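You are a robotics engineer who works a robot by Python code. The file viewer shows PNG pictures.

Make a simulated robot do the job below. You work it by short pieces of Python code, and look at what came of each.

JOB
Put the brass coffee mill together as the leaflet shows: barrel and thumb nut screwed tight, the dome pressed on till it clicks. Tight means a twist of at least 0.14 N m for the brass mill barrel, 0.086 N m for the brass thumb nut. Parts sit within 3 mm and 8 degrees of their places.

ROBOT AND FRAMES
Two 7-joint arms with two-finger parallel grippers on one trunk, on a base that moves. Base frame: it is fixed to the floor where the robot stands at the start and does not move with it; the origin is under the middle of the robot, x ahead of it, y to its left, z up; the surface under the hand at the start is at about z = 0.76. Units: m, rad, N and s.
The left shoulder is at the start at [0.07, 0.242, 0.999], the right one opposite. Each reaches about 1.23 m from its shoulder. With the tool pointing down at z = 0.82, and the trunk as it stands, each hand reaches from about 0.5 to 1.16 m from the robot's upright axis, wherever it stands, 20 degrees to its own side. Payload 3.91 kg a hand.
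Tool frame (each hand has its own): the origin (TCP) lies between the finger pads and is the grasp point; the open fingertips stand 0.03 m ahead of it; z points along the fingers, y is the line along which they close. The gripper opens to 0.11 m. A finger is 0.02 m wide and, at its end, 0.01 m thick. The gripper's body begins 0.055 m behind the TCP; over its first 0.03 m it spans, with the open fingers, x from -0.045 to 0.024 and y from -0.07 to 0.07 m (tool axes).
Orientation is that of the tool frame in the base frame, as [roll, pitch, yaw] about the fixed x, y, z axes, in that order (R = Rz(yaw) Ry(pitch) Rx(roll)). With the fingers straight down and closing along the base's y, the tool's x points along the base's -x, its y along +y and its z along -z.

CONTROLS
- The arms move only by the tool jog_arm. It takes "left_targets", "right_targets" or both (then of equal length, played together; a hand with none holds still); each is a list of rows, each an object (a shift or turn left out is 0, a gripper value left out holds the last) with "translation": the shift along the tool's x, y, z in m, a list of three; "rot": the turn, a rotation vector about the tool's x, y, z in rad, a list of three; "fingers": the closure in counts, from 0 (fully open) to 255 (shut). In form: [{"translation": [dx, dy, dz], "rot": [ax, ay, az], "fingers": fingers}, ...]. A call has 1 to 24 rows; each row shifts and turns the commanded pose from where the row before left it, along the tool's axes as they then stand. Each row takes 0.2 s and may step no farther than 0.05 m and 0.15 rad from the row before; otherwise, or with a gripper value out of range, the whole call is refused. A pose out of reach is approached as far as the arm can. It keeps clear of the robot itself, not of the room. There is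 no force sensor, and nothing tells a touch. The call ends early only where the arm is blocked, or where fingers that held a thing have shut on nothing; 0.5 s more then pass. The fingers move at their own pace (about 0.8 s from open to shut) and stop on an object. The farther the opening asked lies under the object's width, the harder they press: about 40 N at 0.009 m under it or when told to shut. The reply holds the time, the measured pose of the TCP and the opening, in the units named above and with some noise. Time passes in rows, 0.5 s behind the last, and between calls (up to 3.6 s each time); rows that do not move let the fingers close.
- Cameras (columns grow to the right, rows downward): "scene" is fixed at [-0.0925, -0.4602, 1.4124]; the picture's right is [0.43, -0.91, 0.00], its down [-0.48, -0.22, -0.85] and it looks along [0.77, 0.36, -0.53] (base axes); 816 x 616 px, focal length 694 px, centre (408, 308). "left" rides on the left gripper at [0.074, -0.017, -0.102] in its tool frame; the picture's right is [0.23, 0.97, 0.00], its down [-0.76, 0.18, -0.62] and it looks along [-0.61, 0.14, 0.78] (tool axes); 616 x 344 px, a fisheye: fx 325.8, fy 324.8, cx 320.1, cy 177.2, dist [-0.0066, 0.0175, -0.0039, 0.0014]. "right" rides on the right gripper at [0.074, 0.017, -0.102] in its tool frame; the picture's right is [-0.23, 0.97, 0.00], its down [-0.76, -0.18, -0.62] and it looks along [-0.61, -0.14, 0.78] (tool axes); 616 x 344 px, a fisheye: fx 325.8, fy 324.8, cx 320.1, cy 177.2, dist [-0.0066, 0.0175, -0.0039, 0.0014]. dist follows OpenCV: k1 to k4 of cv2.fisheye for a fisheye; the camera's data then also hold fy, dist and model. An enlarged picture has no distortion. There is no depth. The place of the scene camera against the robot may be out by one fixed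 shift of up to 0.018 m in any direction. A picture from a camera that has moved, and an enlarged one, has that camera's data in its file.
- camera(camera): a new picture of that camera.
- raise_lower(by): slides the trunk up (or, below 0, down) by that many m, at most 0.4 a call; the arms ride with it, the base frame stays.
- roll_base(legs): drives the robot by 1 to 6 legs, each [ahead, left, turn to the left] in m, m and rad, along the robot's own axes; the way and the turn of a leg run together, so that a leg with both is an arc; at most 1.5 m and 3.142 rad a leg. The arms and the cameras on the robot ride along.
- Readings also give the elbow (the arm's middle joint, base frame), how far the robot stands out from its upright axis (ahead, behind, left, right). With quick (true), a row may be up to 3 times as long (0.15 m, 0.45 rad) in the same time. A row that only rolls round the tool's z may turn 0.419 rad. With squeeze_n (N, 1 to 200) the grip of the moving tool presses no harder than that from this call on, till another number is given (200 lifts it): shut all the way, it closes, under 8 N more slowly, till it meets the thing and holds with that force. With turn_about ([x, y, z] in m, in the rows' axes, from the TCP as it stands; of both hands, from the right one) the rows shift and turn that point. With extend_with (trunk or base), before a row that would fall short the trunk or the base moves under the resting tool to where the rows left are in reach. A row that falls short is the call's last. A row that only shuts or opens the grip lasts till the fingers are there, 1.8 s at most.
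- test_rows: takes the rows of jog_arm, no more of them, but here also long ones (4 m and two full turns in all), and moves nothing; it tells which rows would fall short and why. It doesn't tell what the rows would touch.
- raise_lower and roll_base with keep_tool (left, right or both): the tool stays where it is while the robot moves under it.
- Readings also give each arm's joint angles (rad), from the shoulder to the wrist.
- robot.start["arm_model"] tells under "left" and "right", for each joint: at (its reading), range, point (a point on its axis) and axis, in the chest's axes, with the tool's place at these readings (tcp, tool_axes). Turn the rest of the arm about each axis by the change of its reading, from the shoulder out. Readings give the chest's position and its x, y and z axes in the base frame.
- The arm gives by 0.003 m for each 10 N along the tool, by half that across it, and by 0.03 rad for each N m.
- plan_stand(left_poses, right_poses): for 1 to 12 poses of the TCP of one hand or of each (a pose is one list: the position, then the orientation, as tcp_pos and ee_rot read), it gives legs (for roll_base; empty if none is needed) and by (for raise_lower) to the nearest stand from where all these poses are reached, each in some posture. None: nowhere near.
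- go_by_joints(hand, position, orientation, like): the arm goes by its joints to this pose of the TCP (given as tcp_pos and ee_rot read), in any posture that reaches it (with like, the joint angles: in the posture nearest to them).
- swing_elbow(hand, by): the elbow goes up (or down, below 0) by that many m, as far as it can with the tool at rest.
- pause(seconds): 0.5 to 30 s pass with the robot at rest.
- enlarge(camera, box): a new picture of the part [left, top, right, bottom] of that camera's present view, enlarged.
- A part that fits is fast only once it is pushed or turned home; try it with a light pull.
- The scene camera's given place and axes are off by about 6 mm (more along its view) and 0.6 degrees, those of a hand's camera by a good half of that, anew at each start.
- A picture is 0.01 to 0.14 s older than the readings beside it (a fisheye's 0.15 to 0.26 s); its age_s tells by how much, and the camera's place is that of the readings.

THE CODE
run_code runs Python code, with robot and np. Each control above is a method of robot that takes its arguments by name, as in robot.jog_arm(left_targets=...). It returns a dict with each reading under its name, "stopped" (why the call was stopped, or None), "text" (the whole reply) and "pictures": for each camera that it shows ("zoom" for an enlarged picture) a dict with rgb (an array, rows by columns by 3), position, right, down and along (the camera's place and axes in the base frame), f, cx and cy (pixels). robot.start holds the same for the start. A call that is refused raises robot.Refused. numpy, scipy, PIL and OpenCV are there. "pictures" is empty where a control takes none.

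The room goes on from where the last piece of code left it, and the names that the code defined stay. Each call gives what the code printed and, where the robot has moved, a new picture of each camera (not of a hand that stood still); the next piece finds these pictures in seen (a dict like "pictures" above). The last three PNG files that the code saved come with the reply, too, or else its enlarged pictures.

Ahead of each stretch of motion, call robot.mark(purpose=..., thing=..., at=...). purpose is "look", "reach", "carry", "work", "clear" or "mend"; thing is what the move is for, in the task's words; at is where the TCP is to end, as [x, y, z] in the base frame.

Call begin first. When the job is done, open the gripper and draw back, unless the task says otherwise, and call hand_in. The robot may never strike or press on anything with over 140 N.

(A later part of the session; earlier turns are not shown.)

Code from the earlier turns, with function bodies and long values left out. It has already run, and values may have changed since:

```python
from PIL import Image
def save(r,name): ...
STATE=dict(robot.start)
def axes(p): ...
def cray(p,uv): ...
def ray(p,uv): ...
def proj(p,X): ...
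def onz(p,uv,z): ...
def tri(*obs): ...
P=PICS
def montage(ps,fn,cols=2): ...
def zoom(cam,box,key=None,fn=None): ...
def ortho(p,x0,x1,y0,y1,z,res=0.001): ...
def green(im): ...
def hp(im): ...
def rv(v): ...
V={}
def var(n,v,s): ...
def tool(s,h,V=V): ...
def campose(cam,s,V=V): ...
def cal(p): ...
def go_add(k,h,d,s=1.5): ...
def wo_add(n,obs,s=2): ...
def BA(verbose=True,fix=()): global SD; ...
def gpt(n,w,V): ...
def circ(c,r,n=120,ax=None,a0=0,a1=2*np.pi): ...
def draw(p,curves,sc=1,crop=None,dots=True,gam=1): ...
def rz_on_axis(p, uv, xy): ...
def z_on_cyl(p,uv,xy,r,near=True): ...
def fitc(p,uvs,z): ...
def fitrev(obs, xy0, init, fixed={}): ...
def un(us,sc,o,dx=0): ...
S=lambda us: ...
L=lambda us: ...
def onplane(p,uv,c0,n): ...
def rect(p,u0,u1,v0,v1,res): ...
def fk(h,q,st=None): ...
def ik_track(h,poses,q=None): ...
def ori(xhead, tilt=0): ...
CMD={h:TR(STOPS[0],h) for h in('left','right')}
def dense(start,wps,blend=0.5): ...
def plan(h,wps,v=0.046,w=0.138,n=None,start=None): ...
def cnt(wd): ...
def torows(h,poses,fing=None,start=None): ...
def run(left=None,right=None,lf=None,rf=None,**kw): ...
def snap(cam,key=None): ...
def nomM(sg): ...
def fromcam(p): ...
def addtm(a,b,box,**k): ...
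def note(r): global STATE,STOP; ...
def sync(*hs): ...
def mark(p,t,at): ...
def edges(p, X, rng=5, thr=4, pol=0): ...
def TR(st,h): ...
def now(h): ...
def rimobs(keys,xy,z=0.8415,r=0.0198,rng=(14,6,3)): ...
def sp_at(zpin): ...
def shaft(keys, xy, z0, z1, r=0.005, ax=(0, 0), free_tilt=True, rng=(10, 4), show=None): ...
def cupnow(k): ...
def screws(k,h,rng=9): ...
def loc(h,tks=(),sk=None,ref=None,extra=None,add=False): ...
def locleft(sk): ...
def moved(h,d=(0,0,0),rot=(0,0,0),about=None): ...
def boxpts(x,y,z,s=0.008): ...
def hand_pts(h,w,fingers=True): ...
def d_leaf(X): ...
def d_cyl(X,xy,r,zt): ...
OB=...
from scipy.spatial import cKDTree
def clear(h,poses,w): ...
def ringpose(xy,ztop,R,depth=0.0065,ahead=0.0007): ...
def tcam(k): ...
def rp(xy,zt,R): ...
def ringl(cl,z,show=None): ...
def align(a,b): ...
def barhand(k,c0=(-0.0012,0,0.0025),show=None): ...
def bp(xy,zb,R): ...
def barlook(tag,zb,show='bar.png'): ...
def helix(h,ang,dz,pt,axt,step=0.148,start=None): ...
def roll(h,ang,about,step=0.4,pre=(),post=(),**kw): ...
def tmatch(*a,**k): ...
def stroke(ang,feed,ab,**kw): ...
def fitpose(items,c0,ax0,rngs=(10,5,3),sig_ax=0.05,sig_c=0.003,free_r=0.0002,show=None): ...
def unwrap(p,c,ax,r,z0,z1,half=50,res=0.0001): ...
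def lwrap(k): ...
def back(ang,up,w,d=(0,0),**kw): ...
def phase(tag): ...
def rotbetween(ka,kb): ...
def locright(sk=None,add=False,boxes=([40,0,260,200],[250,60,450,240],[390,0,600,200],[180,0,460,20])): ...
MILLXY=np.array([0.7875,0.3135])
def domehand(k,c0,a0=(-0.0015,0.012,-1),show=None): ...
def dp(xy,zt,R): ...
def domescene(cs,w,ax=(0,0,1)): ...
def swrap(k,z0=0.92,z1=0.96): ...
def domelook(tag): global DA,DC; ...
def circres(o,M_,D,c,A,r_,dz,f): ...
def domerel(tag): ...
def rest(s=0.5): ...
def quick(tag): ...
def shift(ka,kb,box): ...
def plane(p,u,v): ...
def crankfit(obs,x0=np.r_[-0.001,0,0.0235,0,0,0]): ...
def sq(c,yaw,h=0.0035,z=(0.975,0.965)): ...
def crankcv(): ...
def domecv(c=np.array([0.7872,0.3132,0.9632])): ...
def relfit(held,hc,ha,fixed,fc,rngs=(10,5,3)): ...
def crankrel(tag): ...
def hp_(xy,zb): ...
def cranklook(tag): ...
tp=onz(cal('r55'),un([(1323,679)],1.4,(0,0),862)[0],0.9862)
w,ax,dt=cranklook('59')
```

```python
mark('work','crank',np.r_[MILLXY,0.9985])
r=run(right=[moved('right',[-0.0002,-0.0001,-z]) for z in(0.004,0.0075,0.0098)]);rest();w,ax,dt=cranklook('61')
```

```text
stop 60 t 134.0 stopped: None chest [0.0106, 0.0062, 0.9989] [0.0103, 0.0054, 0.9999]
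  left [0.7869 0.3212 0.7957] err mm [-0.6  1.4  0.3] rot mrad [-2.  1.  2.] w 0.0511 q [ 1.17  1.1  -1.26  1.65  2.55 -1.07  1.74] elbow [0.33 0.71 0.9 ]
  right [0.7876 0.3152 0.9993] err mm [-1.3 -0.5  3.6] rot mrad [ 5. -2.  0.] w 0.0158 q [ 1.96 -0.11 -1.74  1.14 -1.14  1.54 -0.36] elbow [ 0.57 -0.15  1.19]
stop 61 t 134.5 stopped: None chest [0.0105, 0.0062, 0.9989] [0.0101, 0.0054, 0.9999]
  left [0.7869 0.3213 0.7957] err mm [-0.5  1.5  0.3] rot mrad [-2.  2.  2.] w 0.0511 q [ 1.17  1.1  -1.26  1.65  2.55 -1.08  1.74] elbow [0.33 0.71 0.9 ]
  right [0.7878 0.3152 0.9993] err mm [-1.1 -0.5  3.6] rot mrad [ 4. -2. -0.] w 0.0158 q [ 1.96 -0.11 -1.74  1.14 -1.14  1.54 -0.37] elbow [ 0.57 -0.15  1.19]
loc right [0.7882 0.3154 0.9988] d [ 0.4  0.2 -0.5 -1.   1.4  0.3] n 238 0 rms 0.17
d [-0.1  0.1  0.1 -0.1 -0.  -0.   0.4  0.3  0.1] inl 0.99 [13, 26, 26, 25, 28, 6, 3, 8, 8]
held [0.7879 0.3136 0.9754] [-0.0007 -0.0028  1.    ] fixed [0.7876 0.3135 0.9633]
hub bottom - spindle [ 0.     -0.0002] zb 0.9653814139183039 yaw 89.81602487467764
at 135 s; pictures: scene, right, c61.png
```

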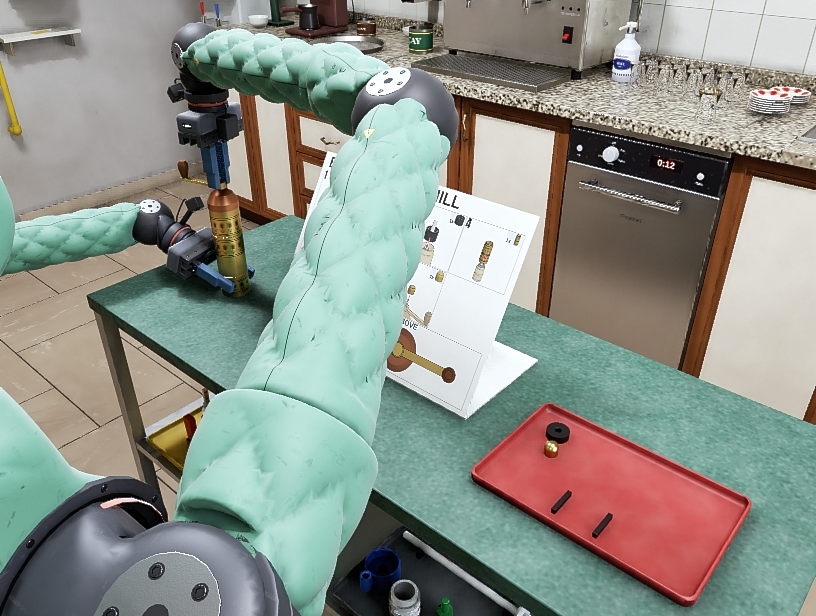

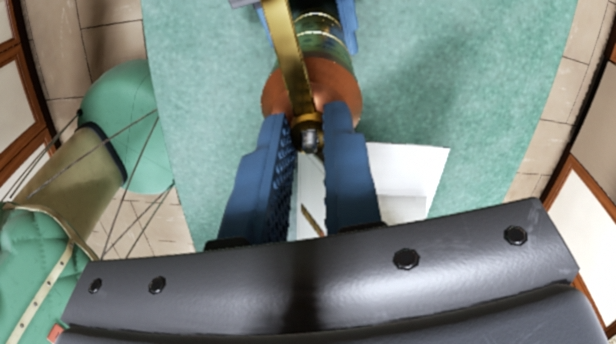

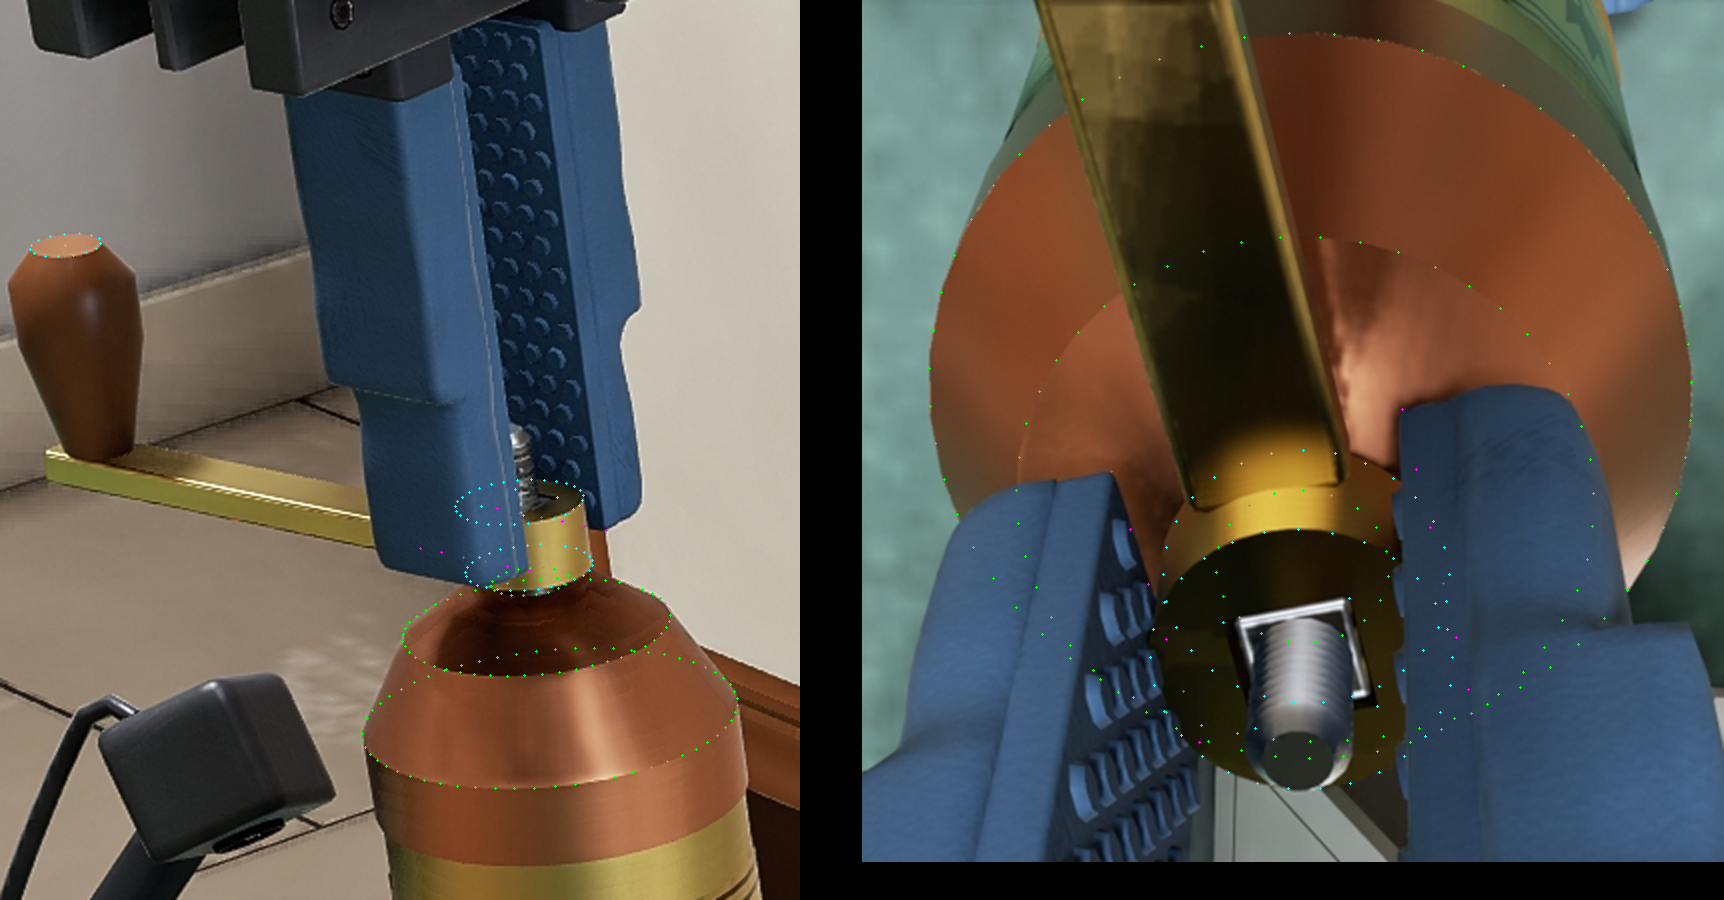

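```python
t,R=CMD['right'];mark('clear','crank',t+[0,0,0.04]);p0=(t+[0,0,0.002],R)
r=run(right=[p0,p0,p0]+plan('right',[(t+[0,0,0.04],R)],v=0.025,start=p0),rf={1:cnt(0.034)})
a=zoom('scene',[140,125,276,228],'s62');b=zoom('right',[240,0,390,150],'r62');montage([a,b],'c62.png')
```

```text
stop 62 t 136.5 stopped: None chest [0.0109, 0.0065, 0.9988] [0.0105, 0.0057, 0.9999]
  left [0.7869 0.3212 0.7957] err mm [-0.6  1.4  0.3] rot mrad [-1.  0.  3.] w 0.0511 q [ 1.17  1.1  -1.26  1.65  2.54 -1.07  1.74] elbow [0.33 0.71 0.9 ]
  right [0.7873 0.3153 1.0359] err mm [-1.6 -0.4  0.2] rot mrad [ 3.  0. -0.] w 0.0336 q [ 1.98 -0.11 -1.71  1.1  -1.12  1.58 -0.38] elbow [ 0.56 -0.14  1.2 ]
at 137 s; pictures: scene, right, c62.png
```

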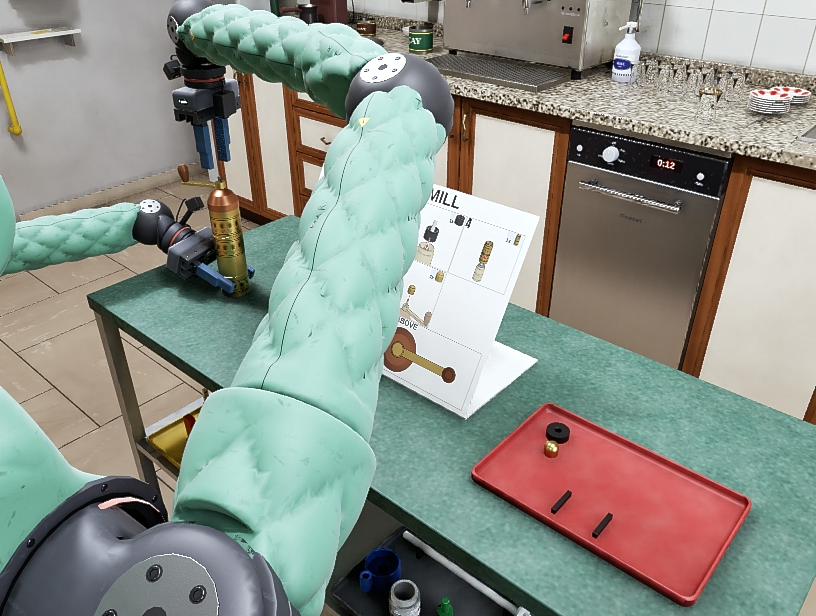

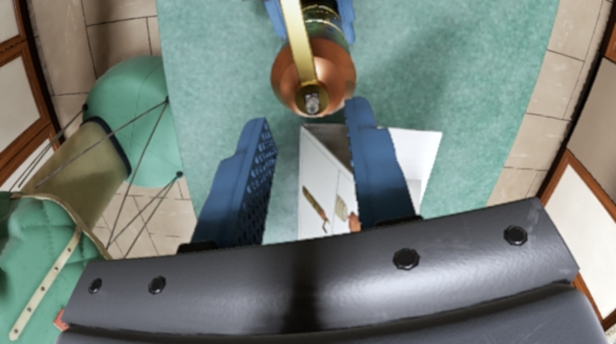

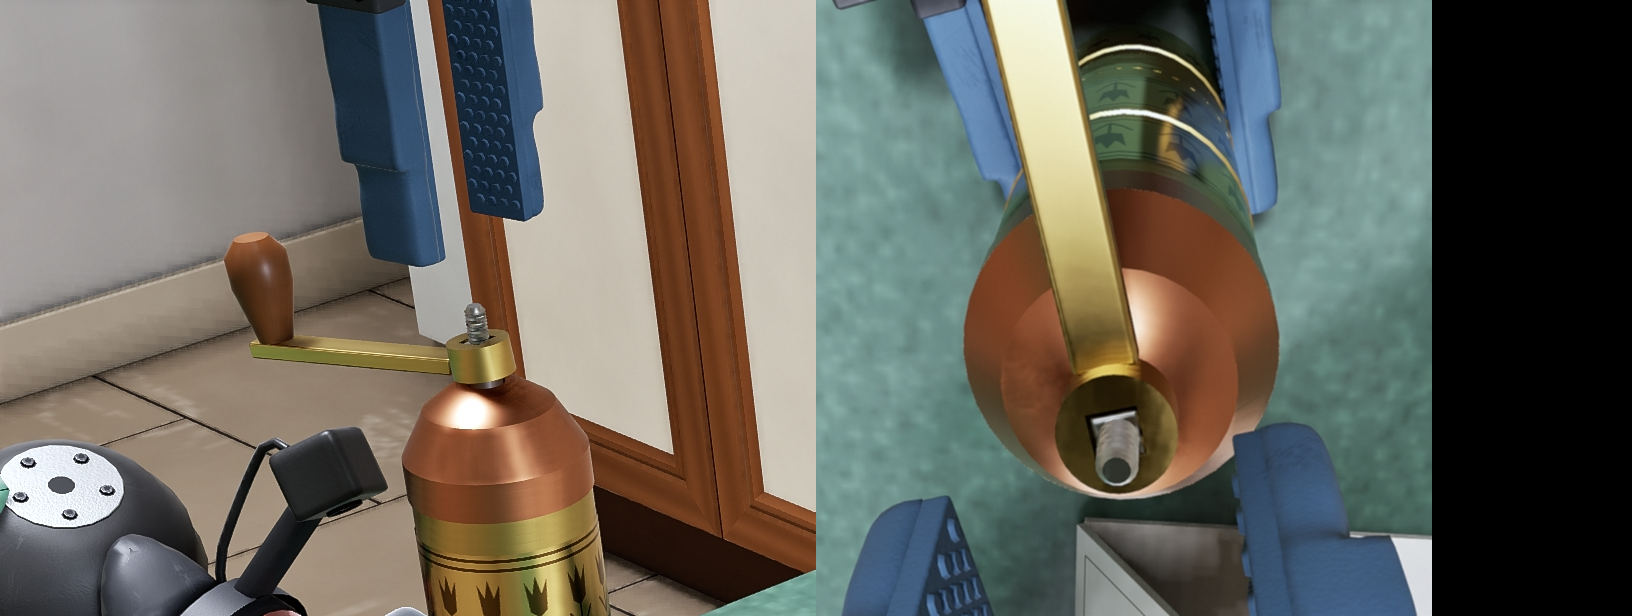

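```python
locright();TIP=tri((cal('s62'),(475,307)),(cal('r62'),(1116-816,470)));print(TIP)
del OB['knob'];OB['knob2']=((0.7875,0.394),0.01,1.002);OB['stand']=((0.6428,-0.3417),0.016,0.775)
NUTXY=np.array([0.6052,-0.343]);sync('right');t,R=CMD['right'];R12=ori(172)
pl=plan('right',[([0.67,0.19,1.04],ori(100)),([0.565,-0.28,0.92],ori(165)),(np.r_[NUTXY,0.87],R12),(np.r_[NUTXY,0.822],R12)]);clear('right',pl,0.034)
tr=robot.test_rows(right_targets=torows('right',pl+[(np.r_[NUTXY,0.795],R12)]));print(tr['text'])
mark('reach','brass thumb nut',np.r_[NUTXY,0.796])
if 'every row' in tr['text']:
    r=run(right=pl);rest();a=zoom('right',[260,50,365,155],'r64');b=zoom('scene',[485,380,621,483],'s64');locright();montage([a,b],'n64.png')
```

```text
loc right [0.7877 0.314  1.0346] d [ 0.4 -1.4 -1.2 -1.3  0.7  0.4] n 238 0 rms 0.23
(array([0.7879, 0.3133, 0.9856]), [3.447584801791116e-05, 3.447584801788868e-05])
{'leaf': (72, 19), 'arm-leaf': (112, 19), 'table': (32, 19), 'other': (110, 0), '-ikerr': (0, 13), 'spindle': (19, 0), 'mill': (42, 0), 'knob2': (72, 0), 'stand': (21, 19)} q [ 1.78  1.22 -1.78  2.19 -1.52  1.51 -2.04] n 20
every row is in reach
stop 63 t 141.5 stopped: None chest [0.0083, 0.0009, 0.9995] [0.0087, 0.0005, 1.0]
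  left [0.7869 0.3211 0.7953] err mm [-0.5  1.3 -0. ] rot mrad [ 0.  0. -1.] w 0.0511 q [ 1.17  1.1  -1.26  1.64  2.55 -1.08  1.73] elbow [0.33 0.71 0.9 ]
  right [ 0.6042 -0.3408  0.8208] err mm [-1.   2.2 -1.2] rot mrad [ 1. -6.  3.] w 0.0336 q [ 1.77  1.22 -1.76  2.21 -1.53  1.52 -2.02] elbow [ 0.29 -0.73  1.04]
stop 64 t 142.0 stopped: None chest [0.0083, 0.0009, 0.9995] [0.0086, 0.0005, 1.0]
  left [0.7869 0.3211 0.7953] err mm [-0.5  1.3 -0. ] rot mrad [ 0. -0. -2.] w 0.0511 q [ 1.17  1.1  -1.26  1.64  2.55 -1.08  1.73] elbow [0.33 0.71 0.9 ]
  right [ 0.6042 -0.341   0.8208] err mm [-1.   2.  -1.2] rot mrad [ 1. -5.  3.] w 0.0336 q [ 1.77  1.22 -1.76  2.21 -1.53  1.52 -2.02] elbow [ 0.29 -0.74  1.04]
loc right [ 0.6044 -0.3413  0.8209] d [ 0.2 -0.3  0.1 -0.  -0.1 -0.2] n 11 0 rms 0.13
at 142 s; pictures: scene, right, n64.png
```

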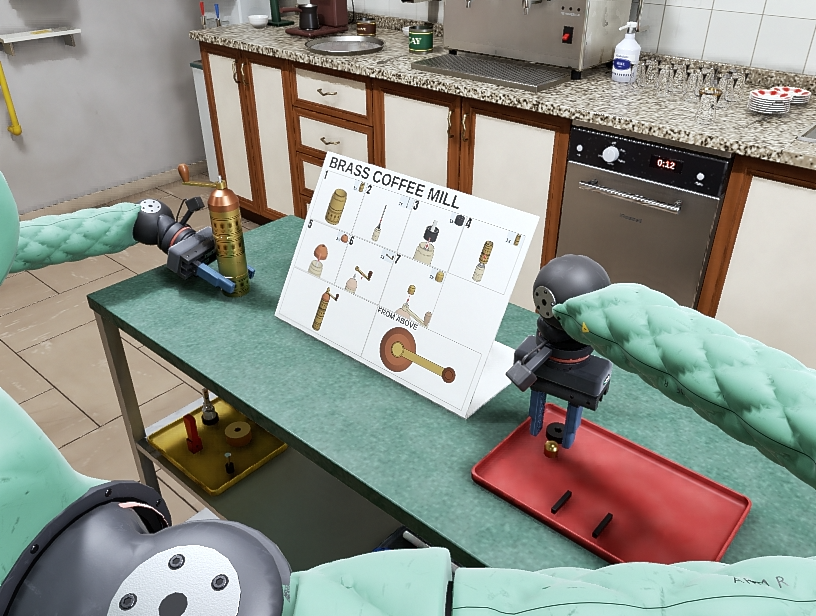

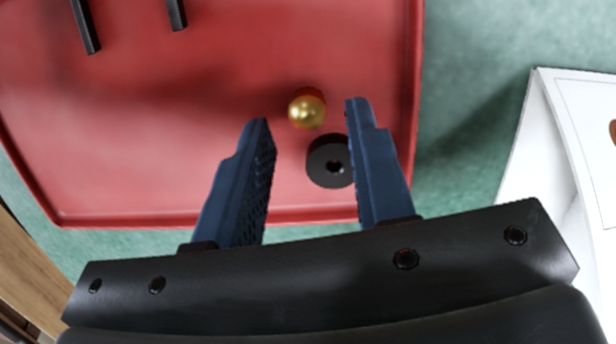

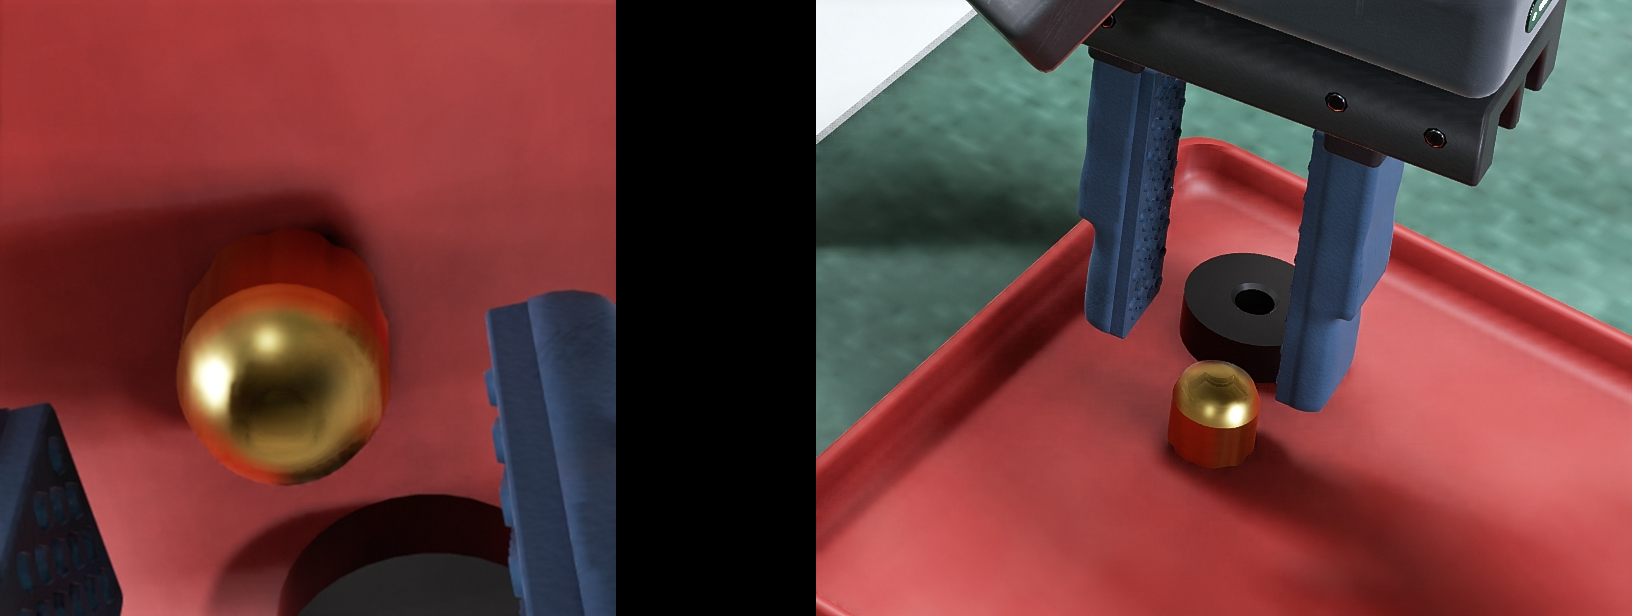

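```python
cs,cr,c12,c36=cal('s64'),cal('r64'),cal('r12_dome'),cal('r36')
nc,_=fitpose([(cs,0.0094,0,110,270,0),(c12,0.0094,0,-130,10,0)],np.r_[NUTXY,0.7755],[0,0,1],rngs=(8,4,3),sig_ax=1e-4)
nb,_=fitpose([(cs,0.0094,0,110,270,0),(c12,0.0094,0,-130,10,0)],np.r_[NUTXY,0.7635],[0,0,1],rngs=(8,4,3),sig_ax=1e-4)
print(fitc(cr,[(178,375),(280,283),(386,365),(205,312),(350,305)],nc[2]))
t,R=now('right');print(proj(cs,np.array([t+R@V[n] for n in('s-2','s-1')])),(1336-816,102),(1435-816,138))
montage([draw(k,[circ(nc,0.0094,30),circ(nb,0.0094,30)]) for k in(cr,cs,c12)],'n64.png',3)
```

```text
centre [ 0.6052 -0.343   0.7755] axis [-0.  0.  1.] dr mm [0.25 0.04] inl 0.99 [32, 28]
centre [ 0.6051 -0.3429  0.7637] axis [0. 0. 1.] dr mm [ 0.01 -0.16] inl 0.94 [32, 28]
(array([ 0.6048, -0.3429]), np.float64(0.009373831357193258))
[[520.1263 100.9624]
 [618.633  137.0681]] (520, 102) (619, 138)
at 142 s; pictures: none, as the robot has not moved
```

```python
NUTXY=np.array([0.605,-0.3429]);sync('right');r=run(right=plan('right',[(np.r_[NUTXY,0.7963],R12)],v=0.014),rf={0:cnt(0.028)});rest()
def nuthand(k,z,c0=(0,0),rngs=(30,12,5,3),show=None):
    c=tcam(k);return fitpose([(c,0.0094,0,100,260,0)],np.r_[c0,z],[0,0,-1.],rngs=rngs,sig_ax=1e-4,free_r=1e-5,sig_c=np.array([0.003,0.003,0.0001]),show=show)[0]
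a=zoom('right',[255,70,360,175],'r66');b=zoom('scene',[485,380,621,483],'s66');locright('s66');t,R=now('right');n_=(np.r_[NUTXY,0.7755]-t)@R;print(n_)
montage([draw(cal('r66'),[circ(np.r_[NUTXY,0.7755],0.0094,30)]),b],'n66.png')
```

```text
stop 65 t 143.3 stopped: None chest [0.0089, 0.0, 0.9971] [0.0086, 0.0005, 1.0]
  left [0.7869 0.3211 0.7953] err mm [-0.5  1.3 -0. ] rot mrad [ 0. -0. -1.] w 0.0511 q [ 1.17  1.1  -1.26  1.64  2.55 -1.08  1.73] elbow [0.33 0.71 0.9 ]
  right [ 0.6045 -0.3434  0.7975] err mm [-0.5 -0.5  1.2] rot mrad [-0. -4.  3.] w 0.0278 q [ 1.77  1.22 -1.81  2.21 -1.56  1.48 -2.02] elbow [ 0.29 -0.74  1.03]
stop 66 t 143.8 stopped: None chest [0.0089, 0.0, 0.9971] [0.0086, 0.0005, 1.0]
  left [0.7869 0.3211 0.7953] err mm [-0.5  1.3 -0. ] rot mrad [ 0. -0. -1.] w 0.0511 q [ 1.17  1.1  -1.26  1.64  2.55 -1.08  1.73] elbow [0.33 0.71 0.9 ]
  right [ 0.6045 -0.3434  0.7971] err mm [-0.5 -0.5  0.8] rot mrad [-0. -4.  3.] w 0.0278 q [ 1.77  1.22 -1.81  2.21 -1.56  1.48 -2.02] elbow [ 0.29 -0.74  1.03]
loc right [ 0.6046 -0.3433  0.7974] d [ 0.2  0.1  0.2 -0.1  0.1  0. ] n 0 2 rms 0.16
[-0.0002  0.0004  0.0219]
at 144 s; pictures: scene, right, n66.png
```

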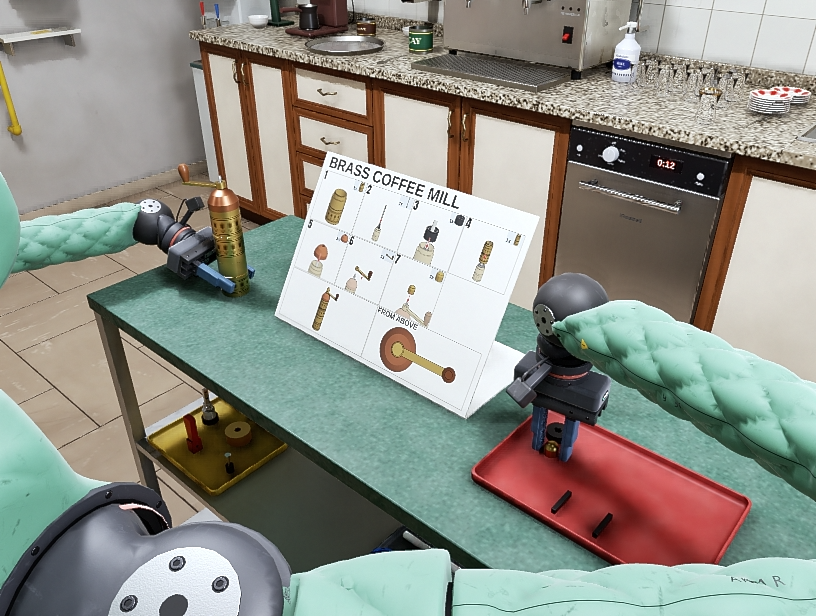

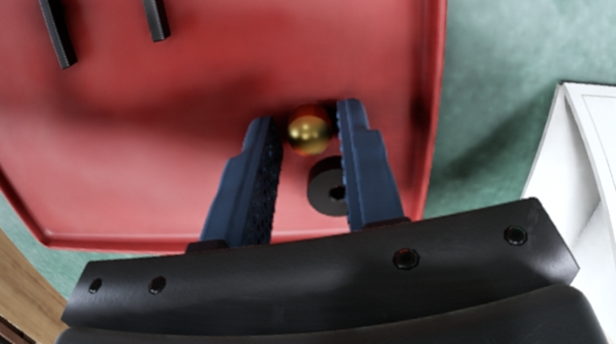

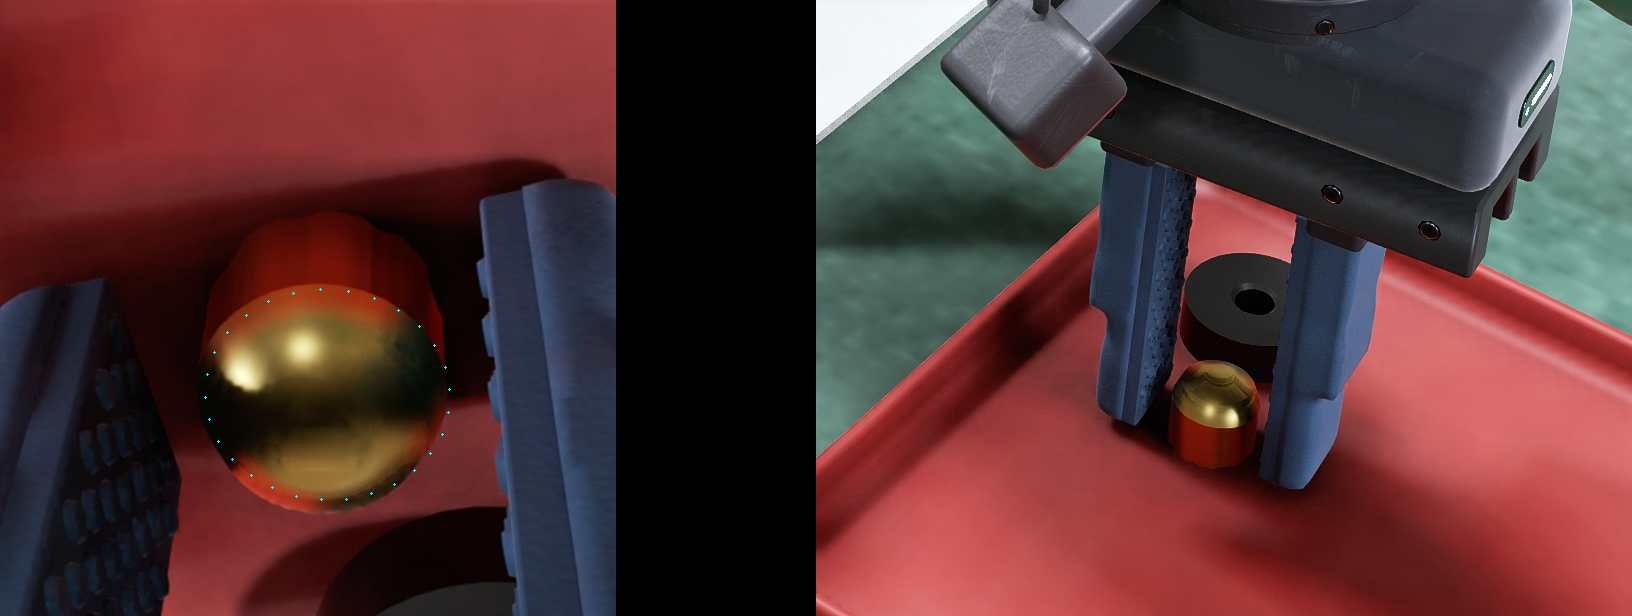

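```python
sync('right');t,R=CMD['right'];r=run(right=[(t,R)],rf={0:255},squeeze_n=22)
R13=ori(226);pl=plan('right',[(t+[0,0,0.11],R),([0.575,-0.22,0.975],ori(185)),([0.69,0.2,1.04],ori(218)),(np.r_[0.7877,0.3135,1.032],R13)],v=0.048);clear('right',pl,0.019)
tr=robot.test_rows(right_targets=torows('right',pl));print(tr['text'])
mark('carry','brass thumb nut',np.r_[0.7877,0.3135,1.013])
if 'every row' in tr['text'] and 0.015<r['right_width']<0.021:
    r=run(right=pl);rest();a=zoom('right',[255,55,365,165],'r69');b=zoom('scene',[150,100,286,203],'s69');locright('s69');montage([a,b],'n69.png')
```

```text
stop 67 t 144.7 stopped: None chest [0.0089, 0.0, 0.9971] [0.0086, 0.0005, 1.0]
  left [0.7869 0.3211 0.7953] err mm [-0.5  1.3 -0. ] rot mrad [ 0. -0. -1.] w 0.0511 q [ 1.17  1.1  -1.26  1.64  2.55 -1.08  1.73] elbow [0.33 0.71 0.9 ]
  right [ 0.6053 -0.3432  0.7967] err mm [ 0.7  0.1 -0.6] rot mrad [-2.  5. -3.] w 0.0178 q [ 1.77  1.21 -1.81  2.21 -1.55  1.48 -2.02] elbow [ 0.29 -0.74  1.04]
{'leaf': (72, 0), 'arm-leaf': (112, 0), 'table': (26, 0), 'other': (97, 18), '-ikerr': (0, 16), 'spindle': (17, 18), 'mill': (39, 18), 'knob2': (50, 18), 'stand': (16, 0)} q [ 1.88 -0.12 -1.58  1.07 -1.28  1.67 -2.74] n 19
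every row is in reach
stop 68 t 149.7 stopped: None chest [0.0113, 0.0053, 0.9994] [0.0107, 0.0056, 0.9999]
  left [0.7873 0.3206 0.7945] err mm [-0.1  0.8 -0.8] rot mrad [ 0. -0.  1.] w 0.0511 q [ 1.17  1.1  -1.26  1.65  2.54 -1.07  1.74] elbow [0.33 0.71 0.9 ]
  right [0.7945 0.3113 1.0313] err mm [ 6.8 -2.2 -0.7] rot mrad [-0.  7. -9.] w 0.0177 q [ 1.88 -0.11 -1.56  1.09 -1.28  1.68 -2.72] elbow [ 0.58 -0.15  1.16]
stop 69 t 150.2 stopped: None chest [0.0113, 0.0053, 0.9994] [0.0107, 0.0056, 0.9999]
  left [0.7873 0.3206 0.7945] err mm [-0.1  0.8 -0.8] rot mrad [ 0. -0.  1.] w 0.0511 q [ 1.17  1.1  -1.26  1.65  2.54 -1.07  1.74] elbow [0.33 0.71 0.9 ]
  right [0.7946 0.311  1.0314] err mm [ 6.9 -2.5 -0.6] rot mrad [  0.   7. -10.] w 0.0177 q [ 1.88 -0.11 -1.56  1.09 -1.28  1.68 -2.72] elbow [ 0.58 -0.15  1.16]
loc right [0.795  0.3122 1.0316] d [ 0.4  1.2  0.2  0.8 -1.8  0.2] n 77 4 rms 0.32
at 150 s; pictures: scene, right, n69.png
```

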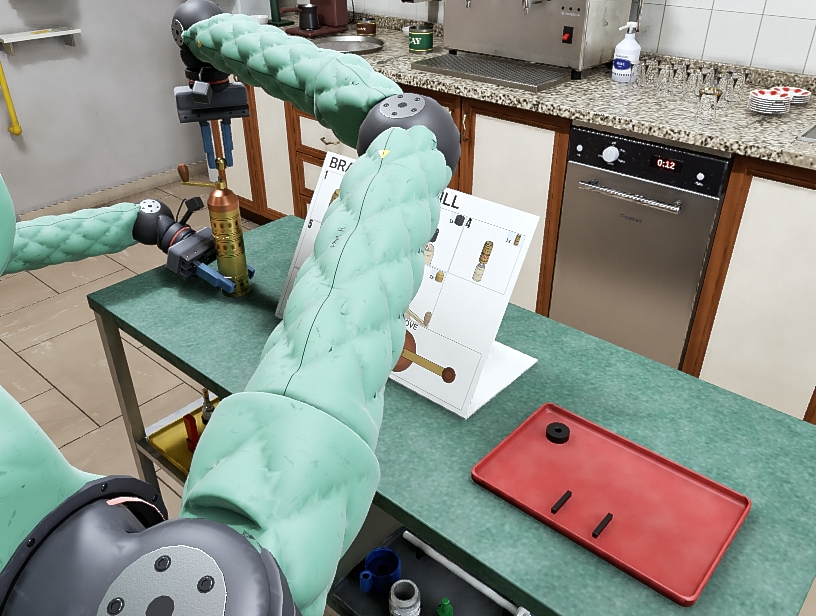

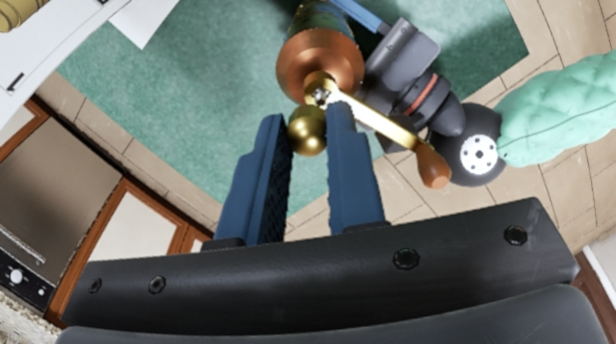

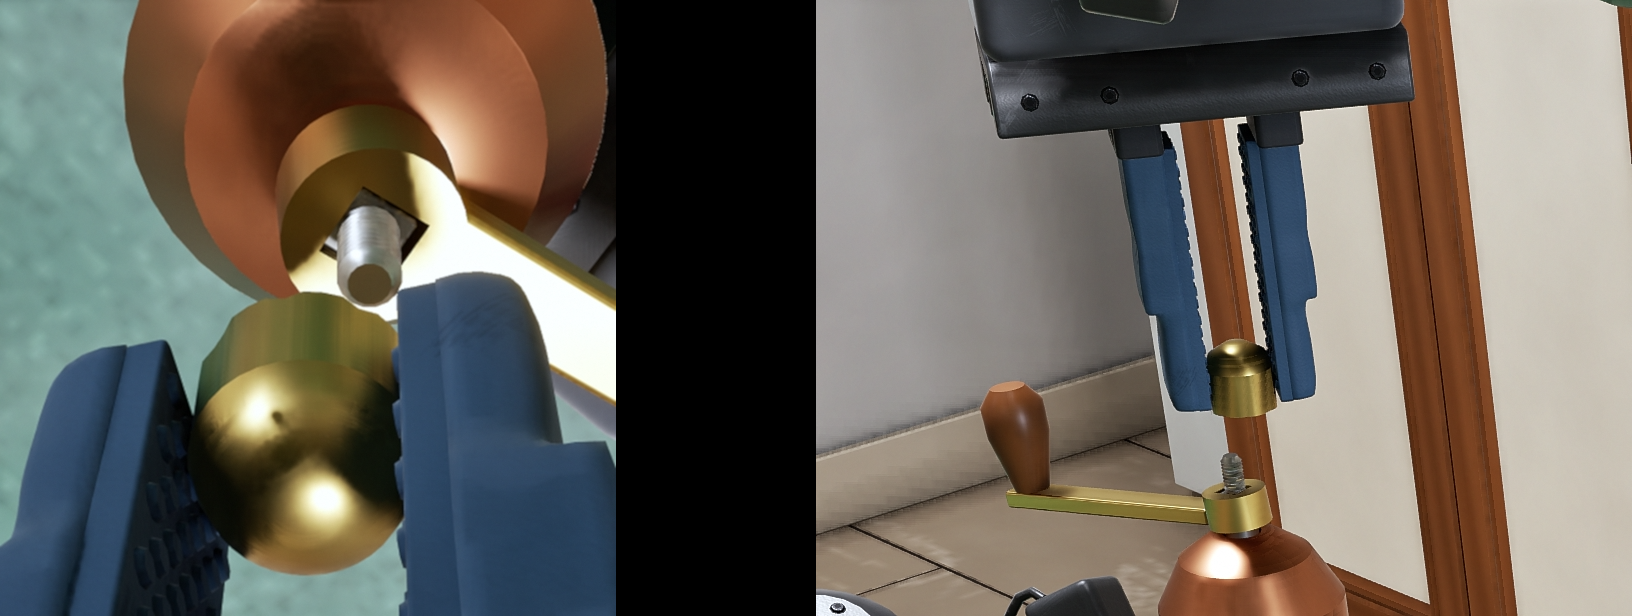

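```python
print(STATE['text'])
for c in ['scene','left','right']:
    r=robot.camera(camera=c); Image.fromarray(r['pictures'][c]['rgb']).save(c+'_now.png')
print(OB)
print(now('left'),now('right'))
```

```text
time_s: 150.2
left_tcp_pos: [0.7869, 0.3206, 0.7945]
left_ee_rot: [3.13, -1.192, -1.561]
left_width: 0.0511
left_joint angles: [1.173, 1.105, -1.265, 1.649, 2.545, -1.073, 1.737]
left_elbow: [0.3311, 0.7097, 0.9033]
right_tcp_pos: [0.7944, 0.3117, 1.0312]
right_ee_rot: [3.136, -0.006, -2.349]
right_width: 0.0177
right_joint angles: [1.883, -0.108, -1.564, 1.093, -1.285, 1.681, -2.717]
right_elbow: [0.5777, -0.1481, 1.1609]
trunk travel left (down, up): [-0.444, 0.496]
robot x, y, heading: [-0.0007, -0.0022, 0.0]
stands out: [0.851, 0.27, 0.803, 0.312]
chest position: [0.0113, 0.0053, 0.9994]
chest axes: [[0.9999, -0.0001, -0.0107], [0.0, 1.0, -0.0056], [0.0107, 0.0056, 0.9999]]
{'spindle': (array([0.7873, 0.3132]), 0.005, 0.986), 'mill': (array([0.7872, 0.3134]), 0.027, 0.963), 'knob2': ((0.7875, 0.394), 0.01, 1.002), 'stand': ((0.6428, -0.3417), 0.016, 0.775)}
(array([0.7873, 0.3206, 0.7945]), array([[ 0.0029, -1.    , -0.003 ],
       [-0.3699,  0.0017, -0.9291],
       [ 0.9291,  0.0039, -0.3699]])) (array([0.795 , 0.3122, 1.0316]), array([[-0.7013, -0.7128, -0.0052],
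       [-0.7128,  0.7014,  0.001 ],
       [ 0.003 ,  0.0044, -1.    ]]))
at 150 s; pictures: scene_now.png, left_now.png, right_now.png
```

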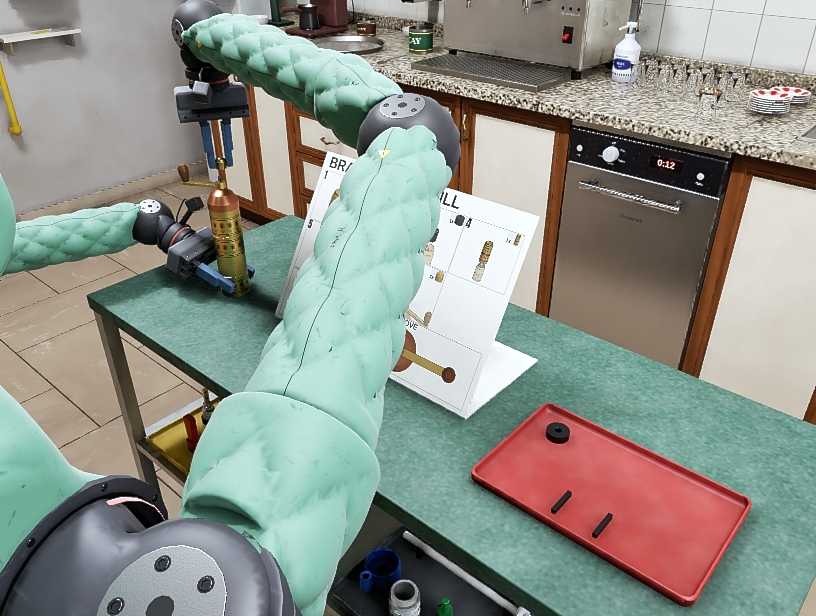

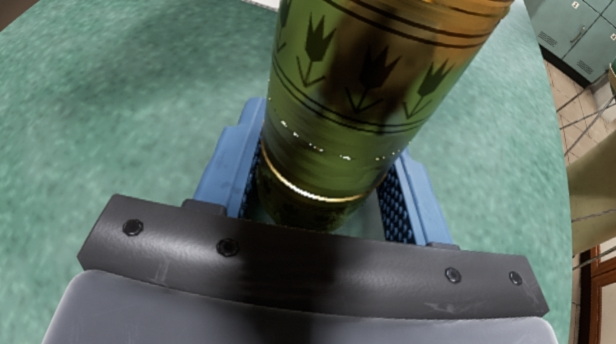

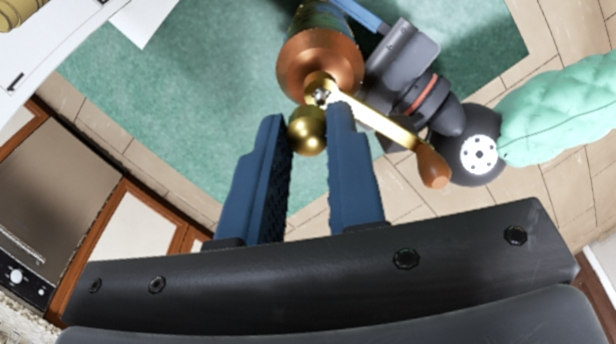

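```python
a=zoom('right',[380,110,480,210],'rk69');b=zoom('scene',[150,120,286,223],'sk69');c=zoom('right',[255,60,365,170],'rn69')
for k in ['rk69','sk69','rn69']: print(P[k]['rgb'].shape); Image.fromarray(P[k]['rgb']).save(k+'.png')
```

```text
(616, 616, 3)
(616, 816, 3)
(616, 616, 3)
at 150 s; pictures: rk69.png, sk69.png, rn69.png
```

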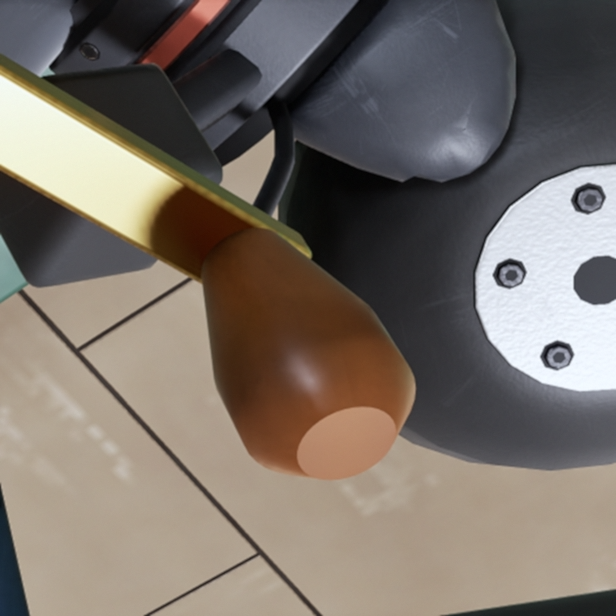

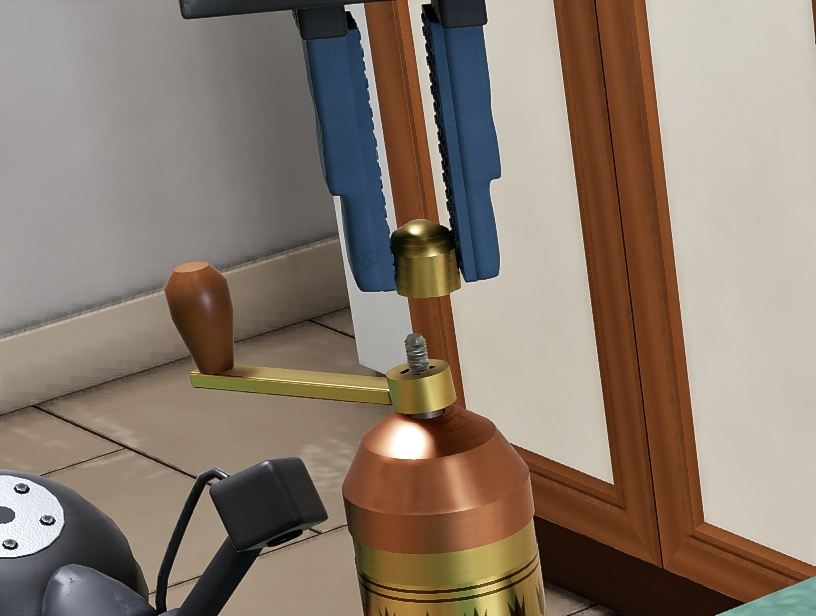

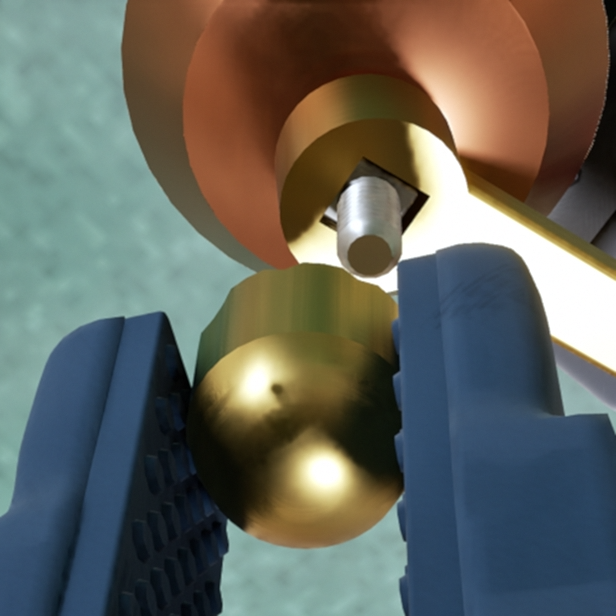

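```python
KT,e=tri((cal('rk69'),(346,443)),(cal('sk69'),(192,267)));print('knob top',KT,e)
TP,e=tri((cal('rn69'),(369,256)),(cal('sk69'),(414,337)));print('tip',TP,e)
print(KT-TP)
sync('left','right')
print(CMD)
RK=ori(-90,85)
ax=np.array([0,np.sin(np.radians(5)),np.cos(np.radians(5))])
KW=KT-0.008*ax
TK=KW-RK[:,2]*0.018
print('TK',TK)
t0,R0=CMD['left']
wps=[(t0+[0,0.085,0.02],R0),([0.7875,0.445,0.87],ori(-90,74)),([TK[0],0.445,0.985],RK),(TK+[0,0.0,0],RK)]
pl=plan('left',wps)
print(len(pl))
rows=torows('left',pl)
print(robot.test_rows(left_targets=rows)['text'])
# clearance to crank and mill
crank=np.vstack([boxpts((0.783,0.792),(0.313,0.40),(0.957,0.971),0.003),boxpts((0.778,0.797),(0.384,0.404),(0.96,0.997),0.003)])
kd=cKDTree(crank)
for (t,R) in pl:
    X=hand_pts('left',0.07)@R.T+t
    print(t.round(4),round(kd.query(X)[0].min()*1e3),round(d_cyl(X,*OB['mill']).min()*1e3))
clear('left',pl,0.07)
```

```text
knob top [0.7889 0.3946 0.9941] [0.00025898079424200145, 0.00025898079424208623]
tip [0.7885 0.3143 0.9853] [1.1872787485449431e-05, 1.1872787485661953e-05]
[0.0004 0.0803 0.0088]
{'left': (array([0.7873, 0.3206, 0.7945]), array([[ 0.0029, -1.    , -0.003 ],
       [-0.3699,  0.0017, -0.9291],
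       [ 0.9291,  0.0039, -0.3699]])), 'right': (array([0.795 , 0.3122, 1.0316]), array([[-0.7013, -0.7128, -0.0052],
       [-0.7128,  0.7014,  0.001 ],
       [ 0.003 ,  0.0044, -1.    ]]))}
TK [0.7889 0.4118 0.9877]
9
every row is in reach
[0.7873 0.3362 0.7982] 40 8
[0.7873 0.3674 0.8056] 38 15
[0.7874 0.4039 0.8215] 56 42
[0.7875 0.4306 0.8509] 71 65
[0.7878 0.4423 0.889 ] 73 76
[0.7882 0.445  0.9289] 38 79
[0.7887 0.4414 0.9687] 25 77
[0.7889 0.4251 0.9866] 24 63
[0.7889 0.4118 0.9877] 24 51
{'leaf': (117, 0), 'arm-leaf': (280, 0), 'table': (17, 0), 'other': (59, 8), '-ikerr': (0, 2), 'spindle': (30, 0), 'mill': (8, 0), 'knob2': (0, 0), 'stand': (638, 0)} q [ 1.25  1.16 -1.12  1.54  2.86 -1.25  1.76] n 9
at 150 s; pictures: scene
```

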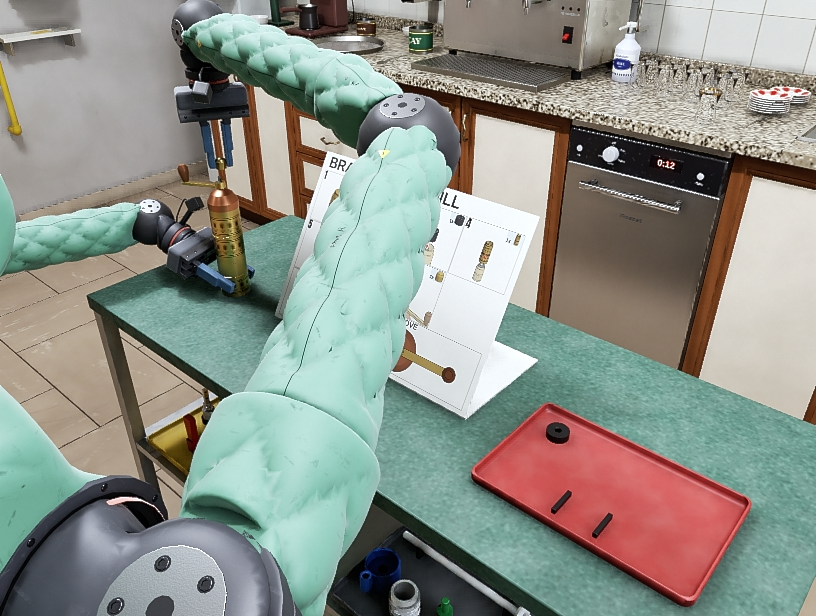

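```python
zoom('scene',[150,140,330,310],'sm69')
mark('clear','brass mill cup',CMD['left'][0])
r=robot.jog_arm(left_targets=[{'fingers':cnt(0.076)}]);note(r)
zoom('scene',[150,140,330,310],'sm70');zoom('scene',[150,120,286,223],'sk70');zoom('right',[255,60,365,170],'rn70')
montage([P['sm69'],P['sm70']],'a.png');montage([P['sk70'],P['rn70']],'b.png')
```

```text
stop 70 t 151.7 stopped: None chest [0.0108, 0.0051, 0.9995] [0.0102, 0.0054, 0.9999]
  left [0.7871 0.3203 0.7962] err mm [-0.2 -0.3  1.7] rot mrad [-1. -0. -0.] w 0.0762 q [ 1.17  1.1  -1.26  1.65  2.54 -1.07  1.74] elbow [0.33 0.71 0.9 ]
  right [0.7931 0.3115 1.032 ] err mm [-1.9 -0.6  0.4] rot mrad [-2.  1. -0.] w 0.0177 q [ 1.88 -0.11 -1.56  1.09 -1.28  1.68 -2.72] elbow [ 0.58 -0.15  1.16]
at 152 s; pictures: scene, left, a.png, b.png
```

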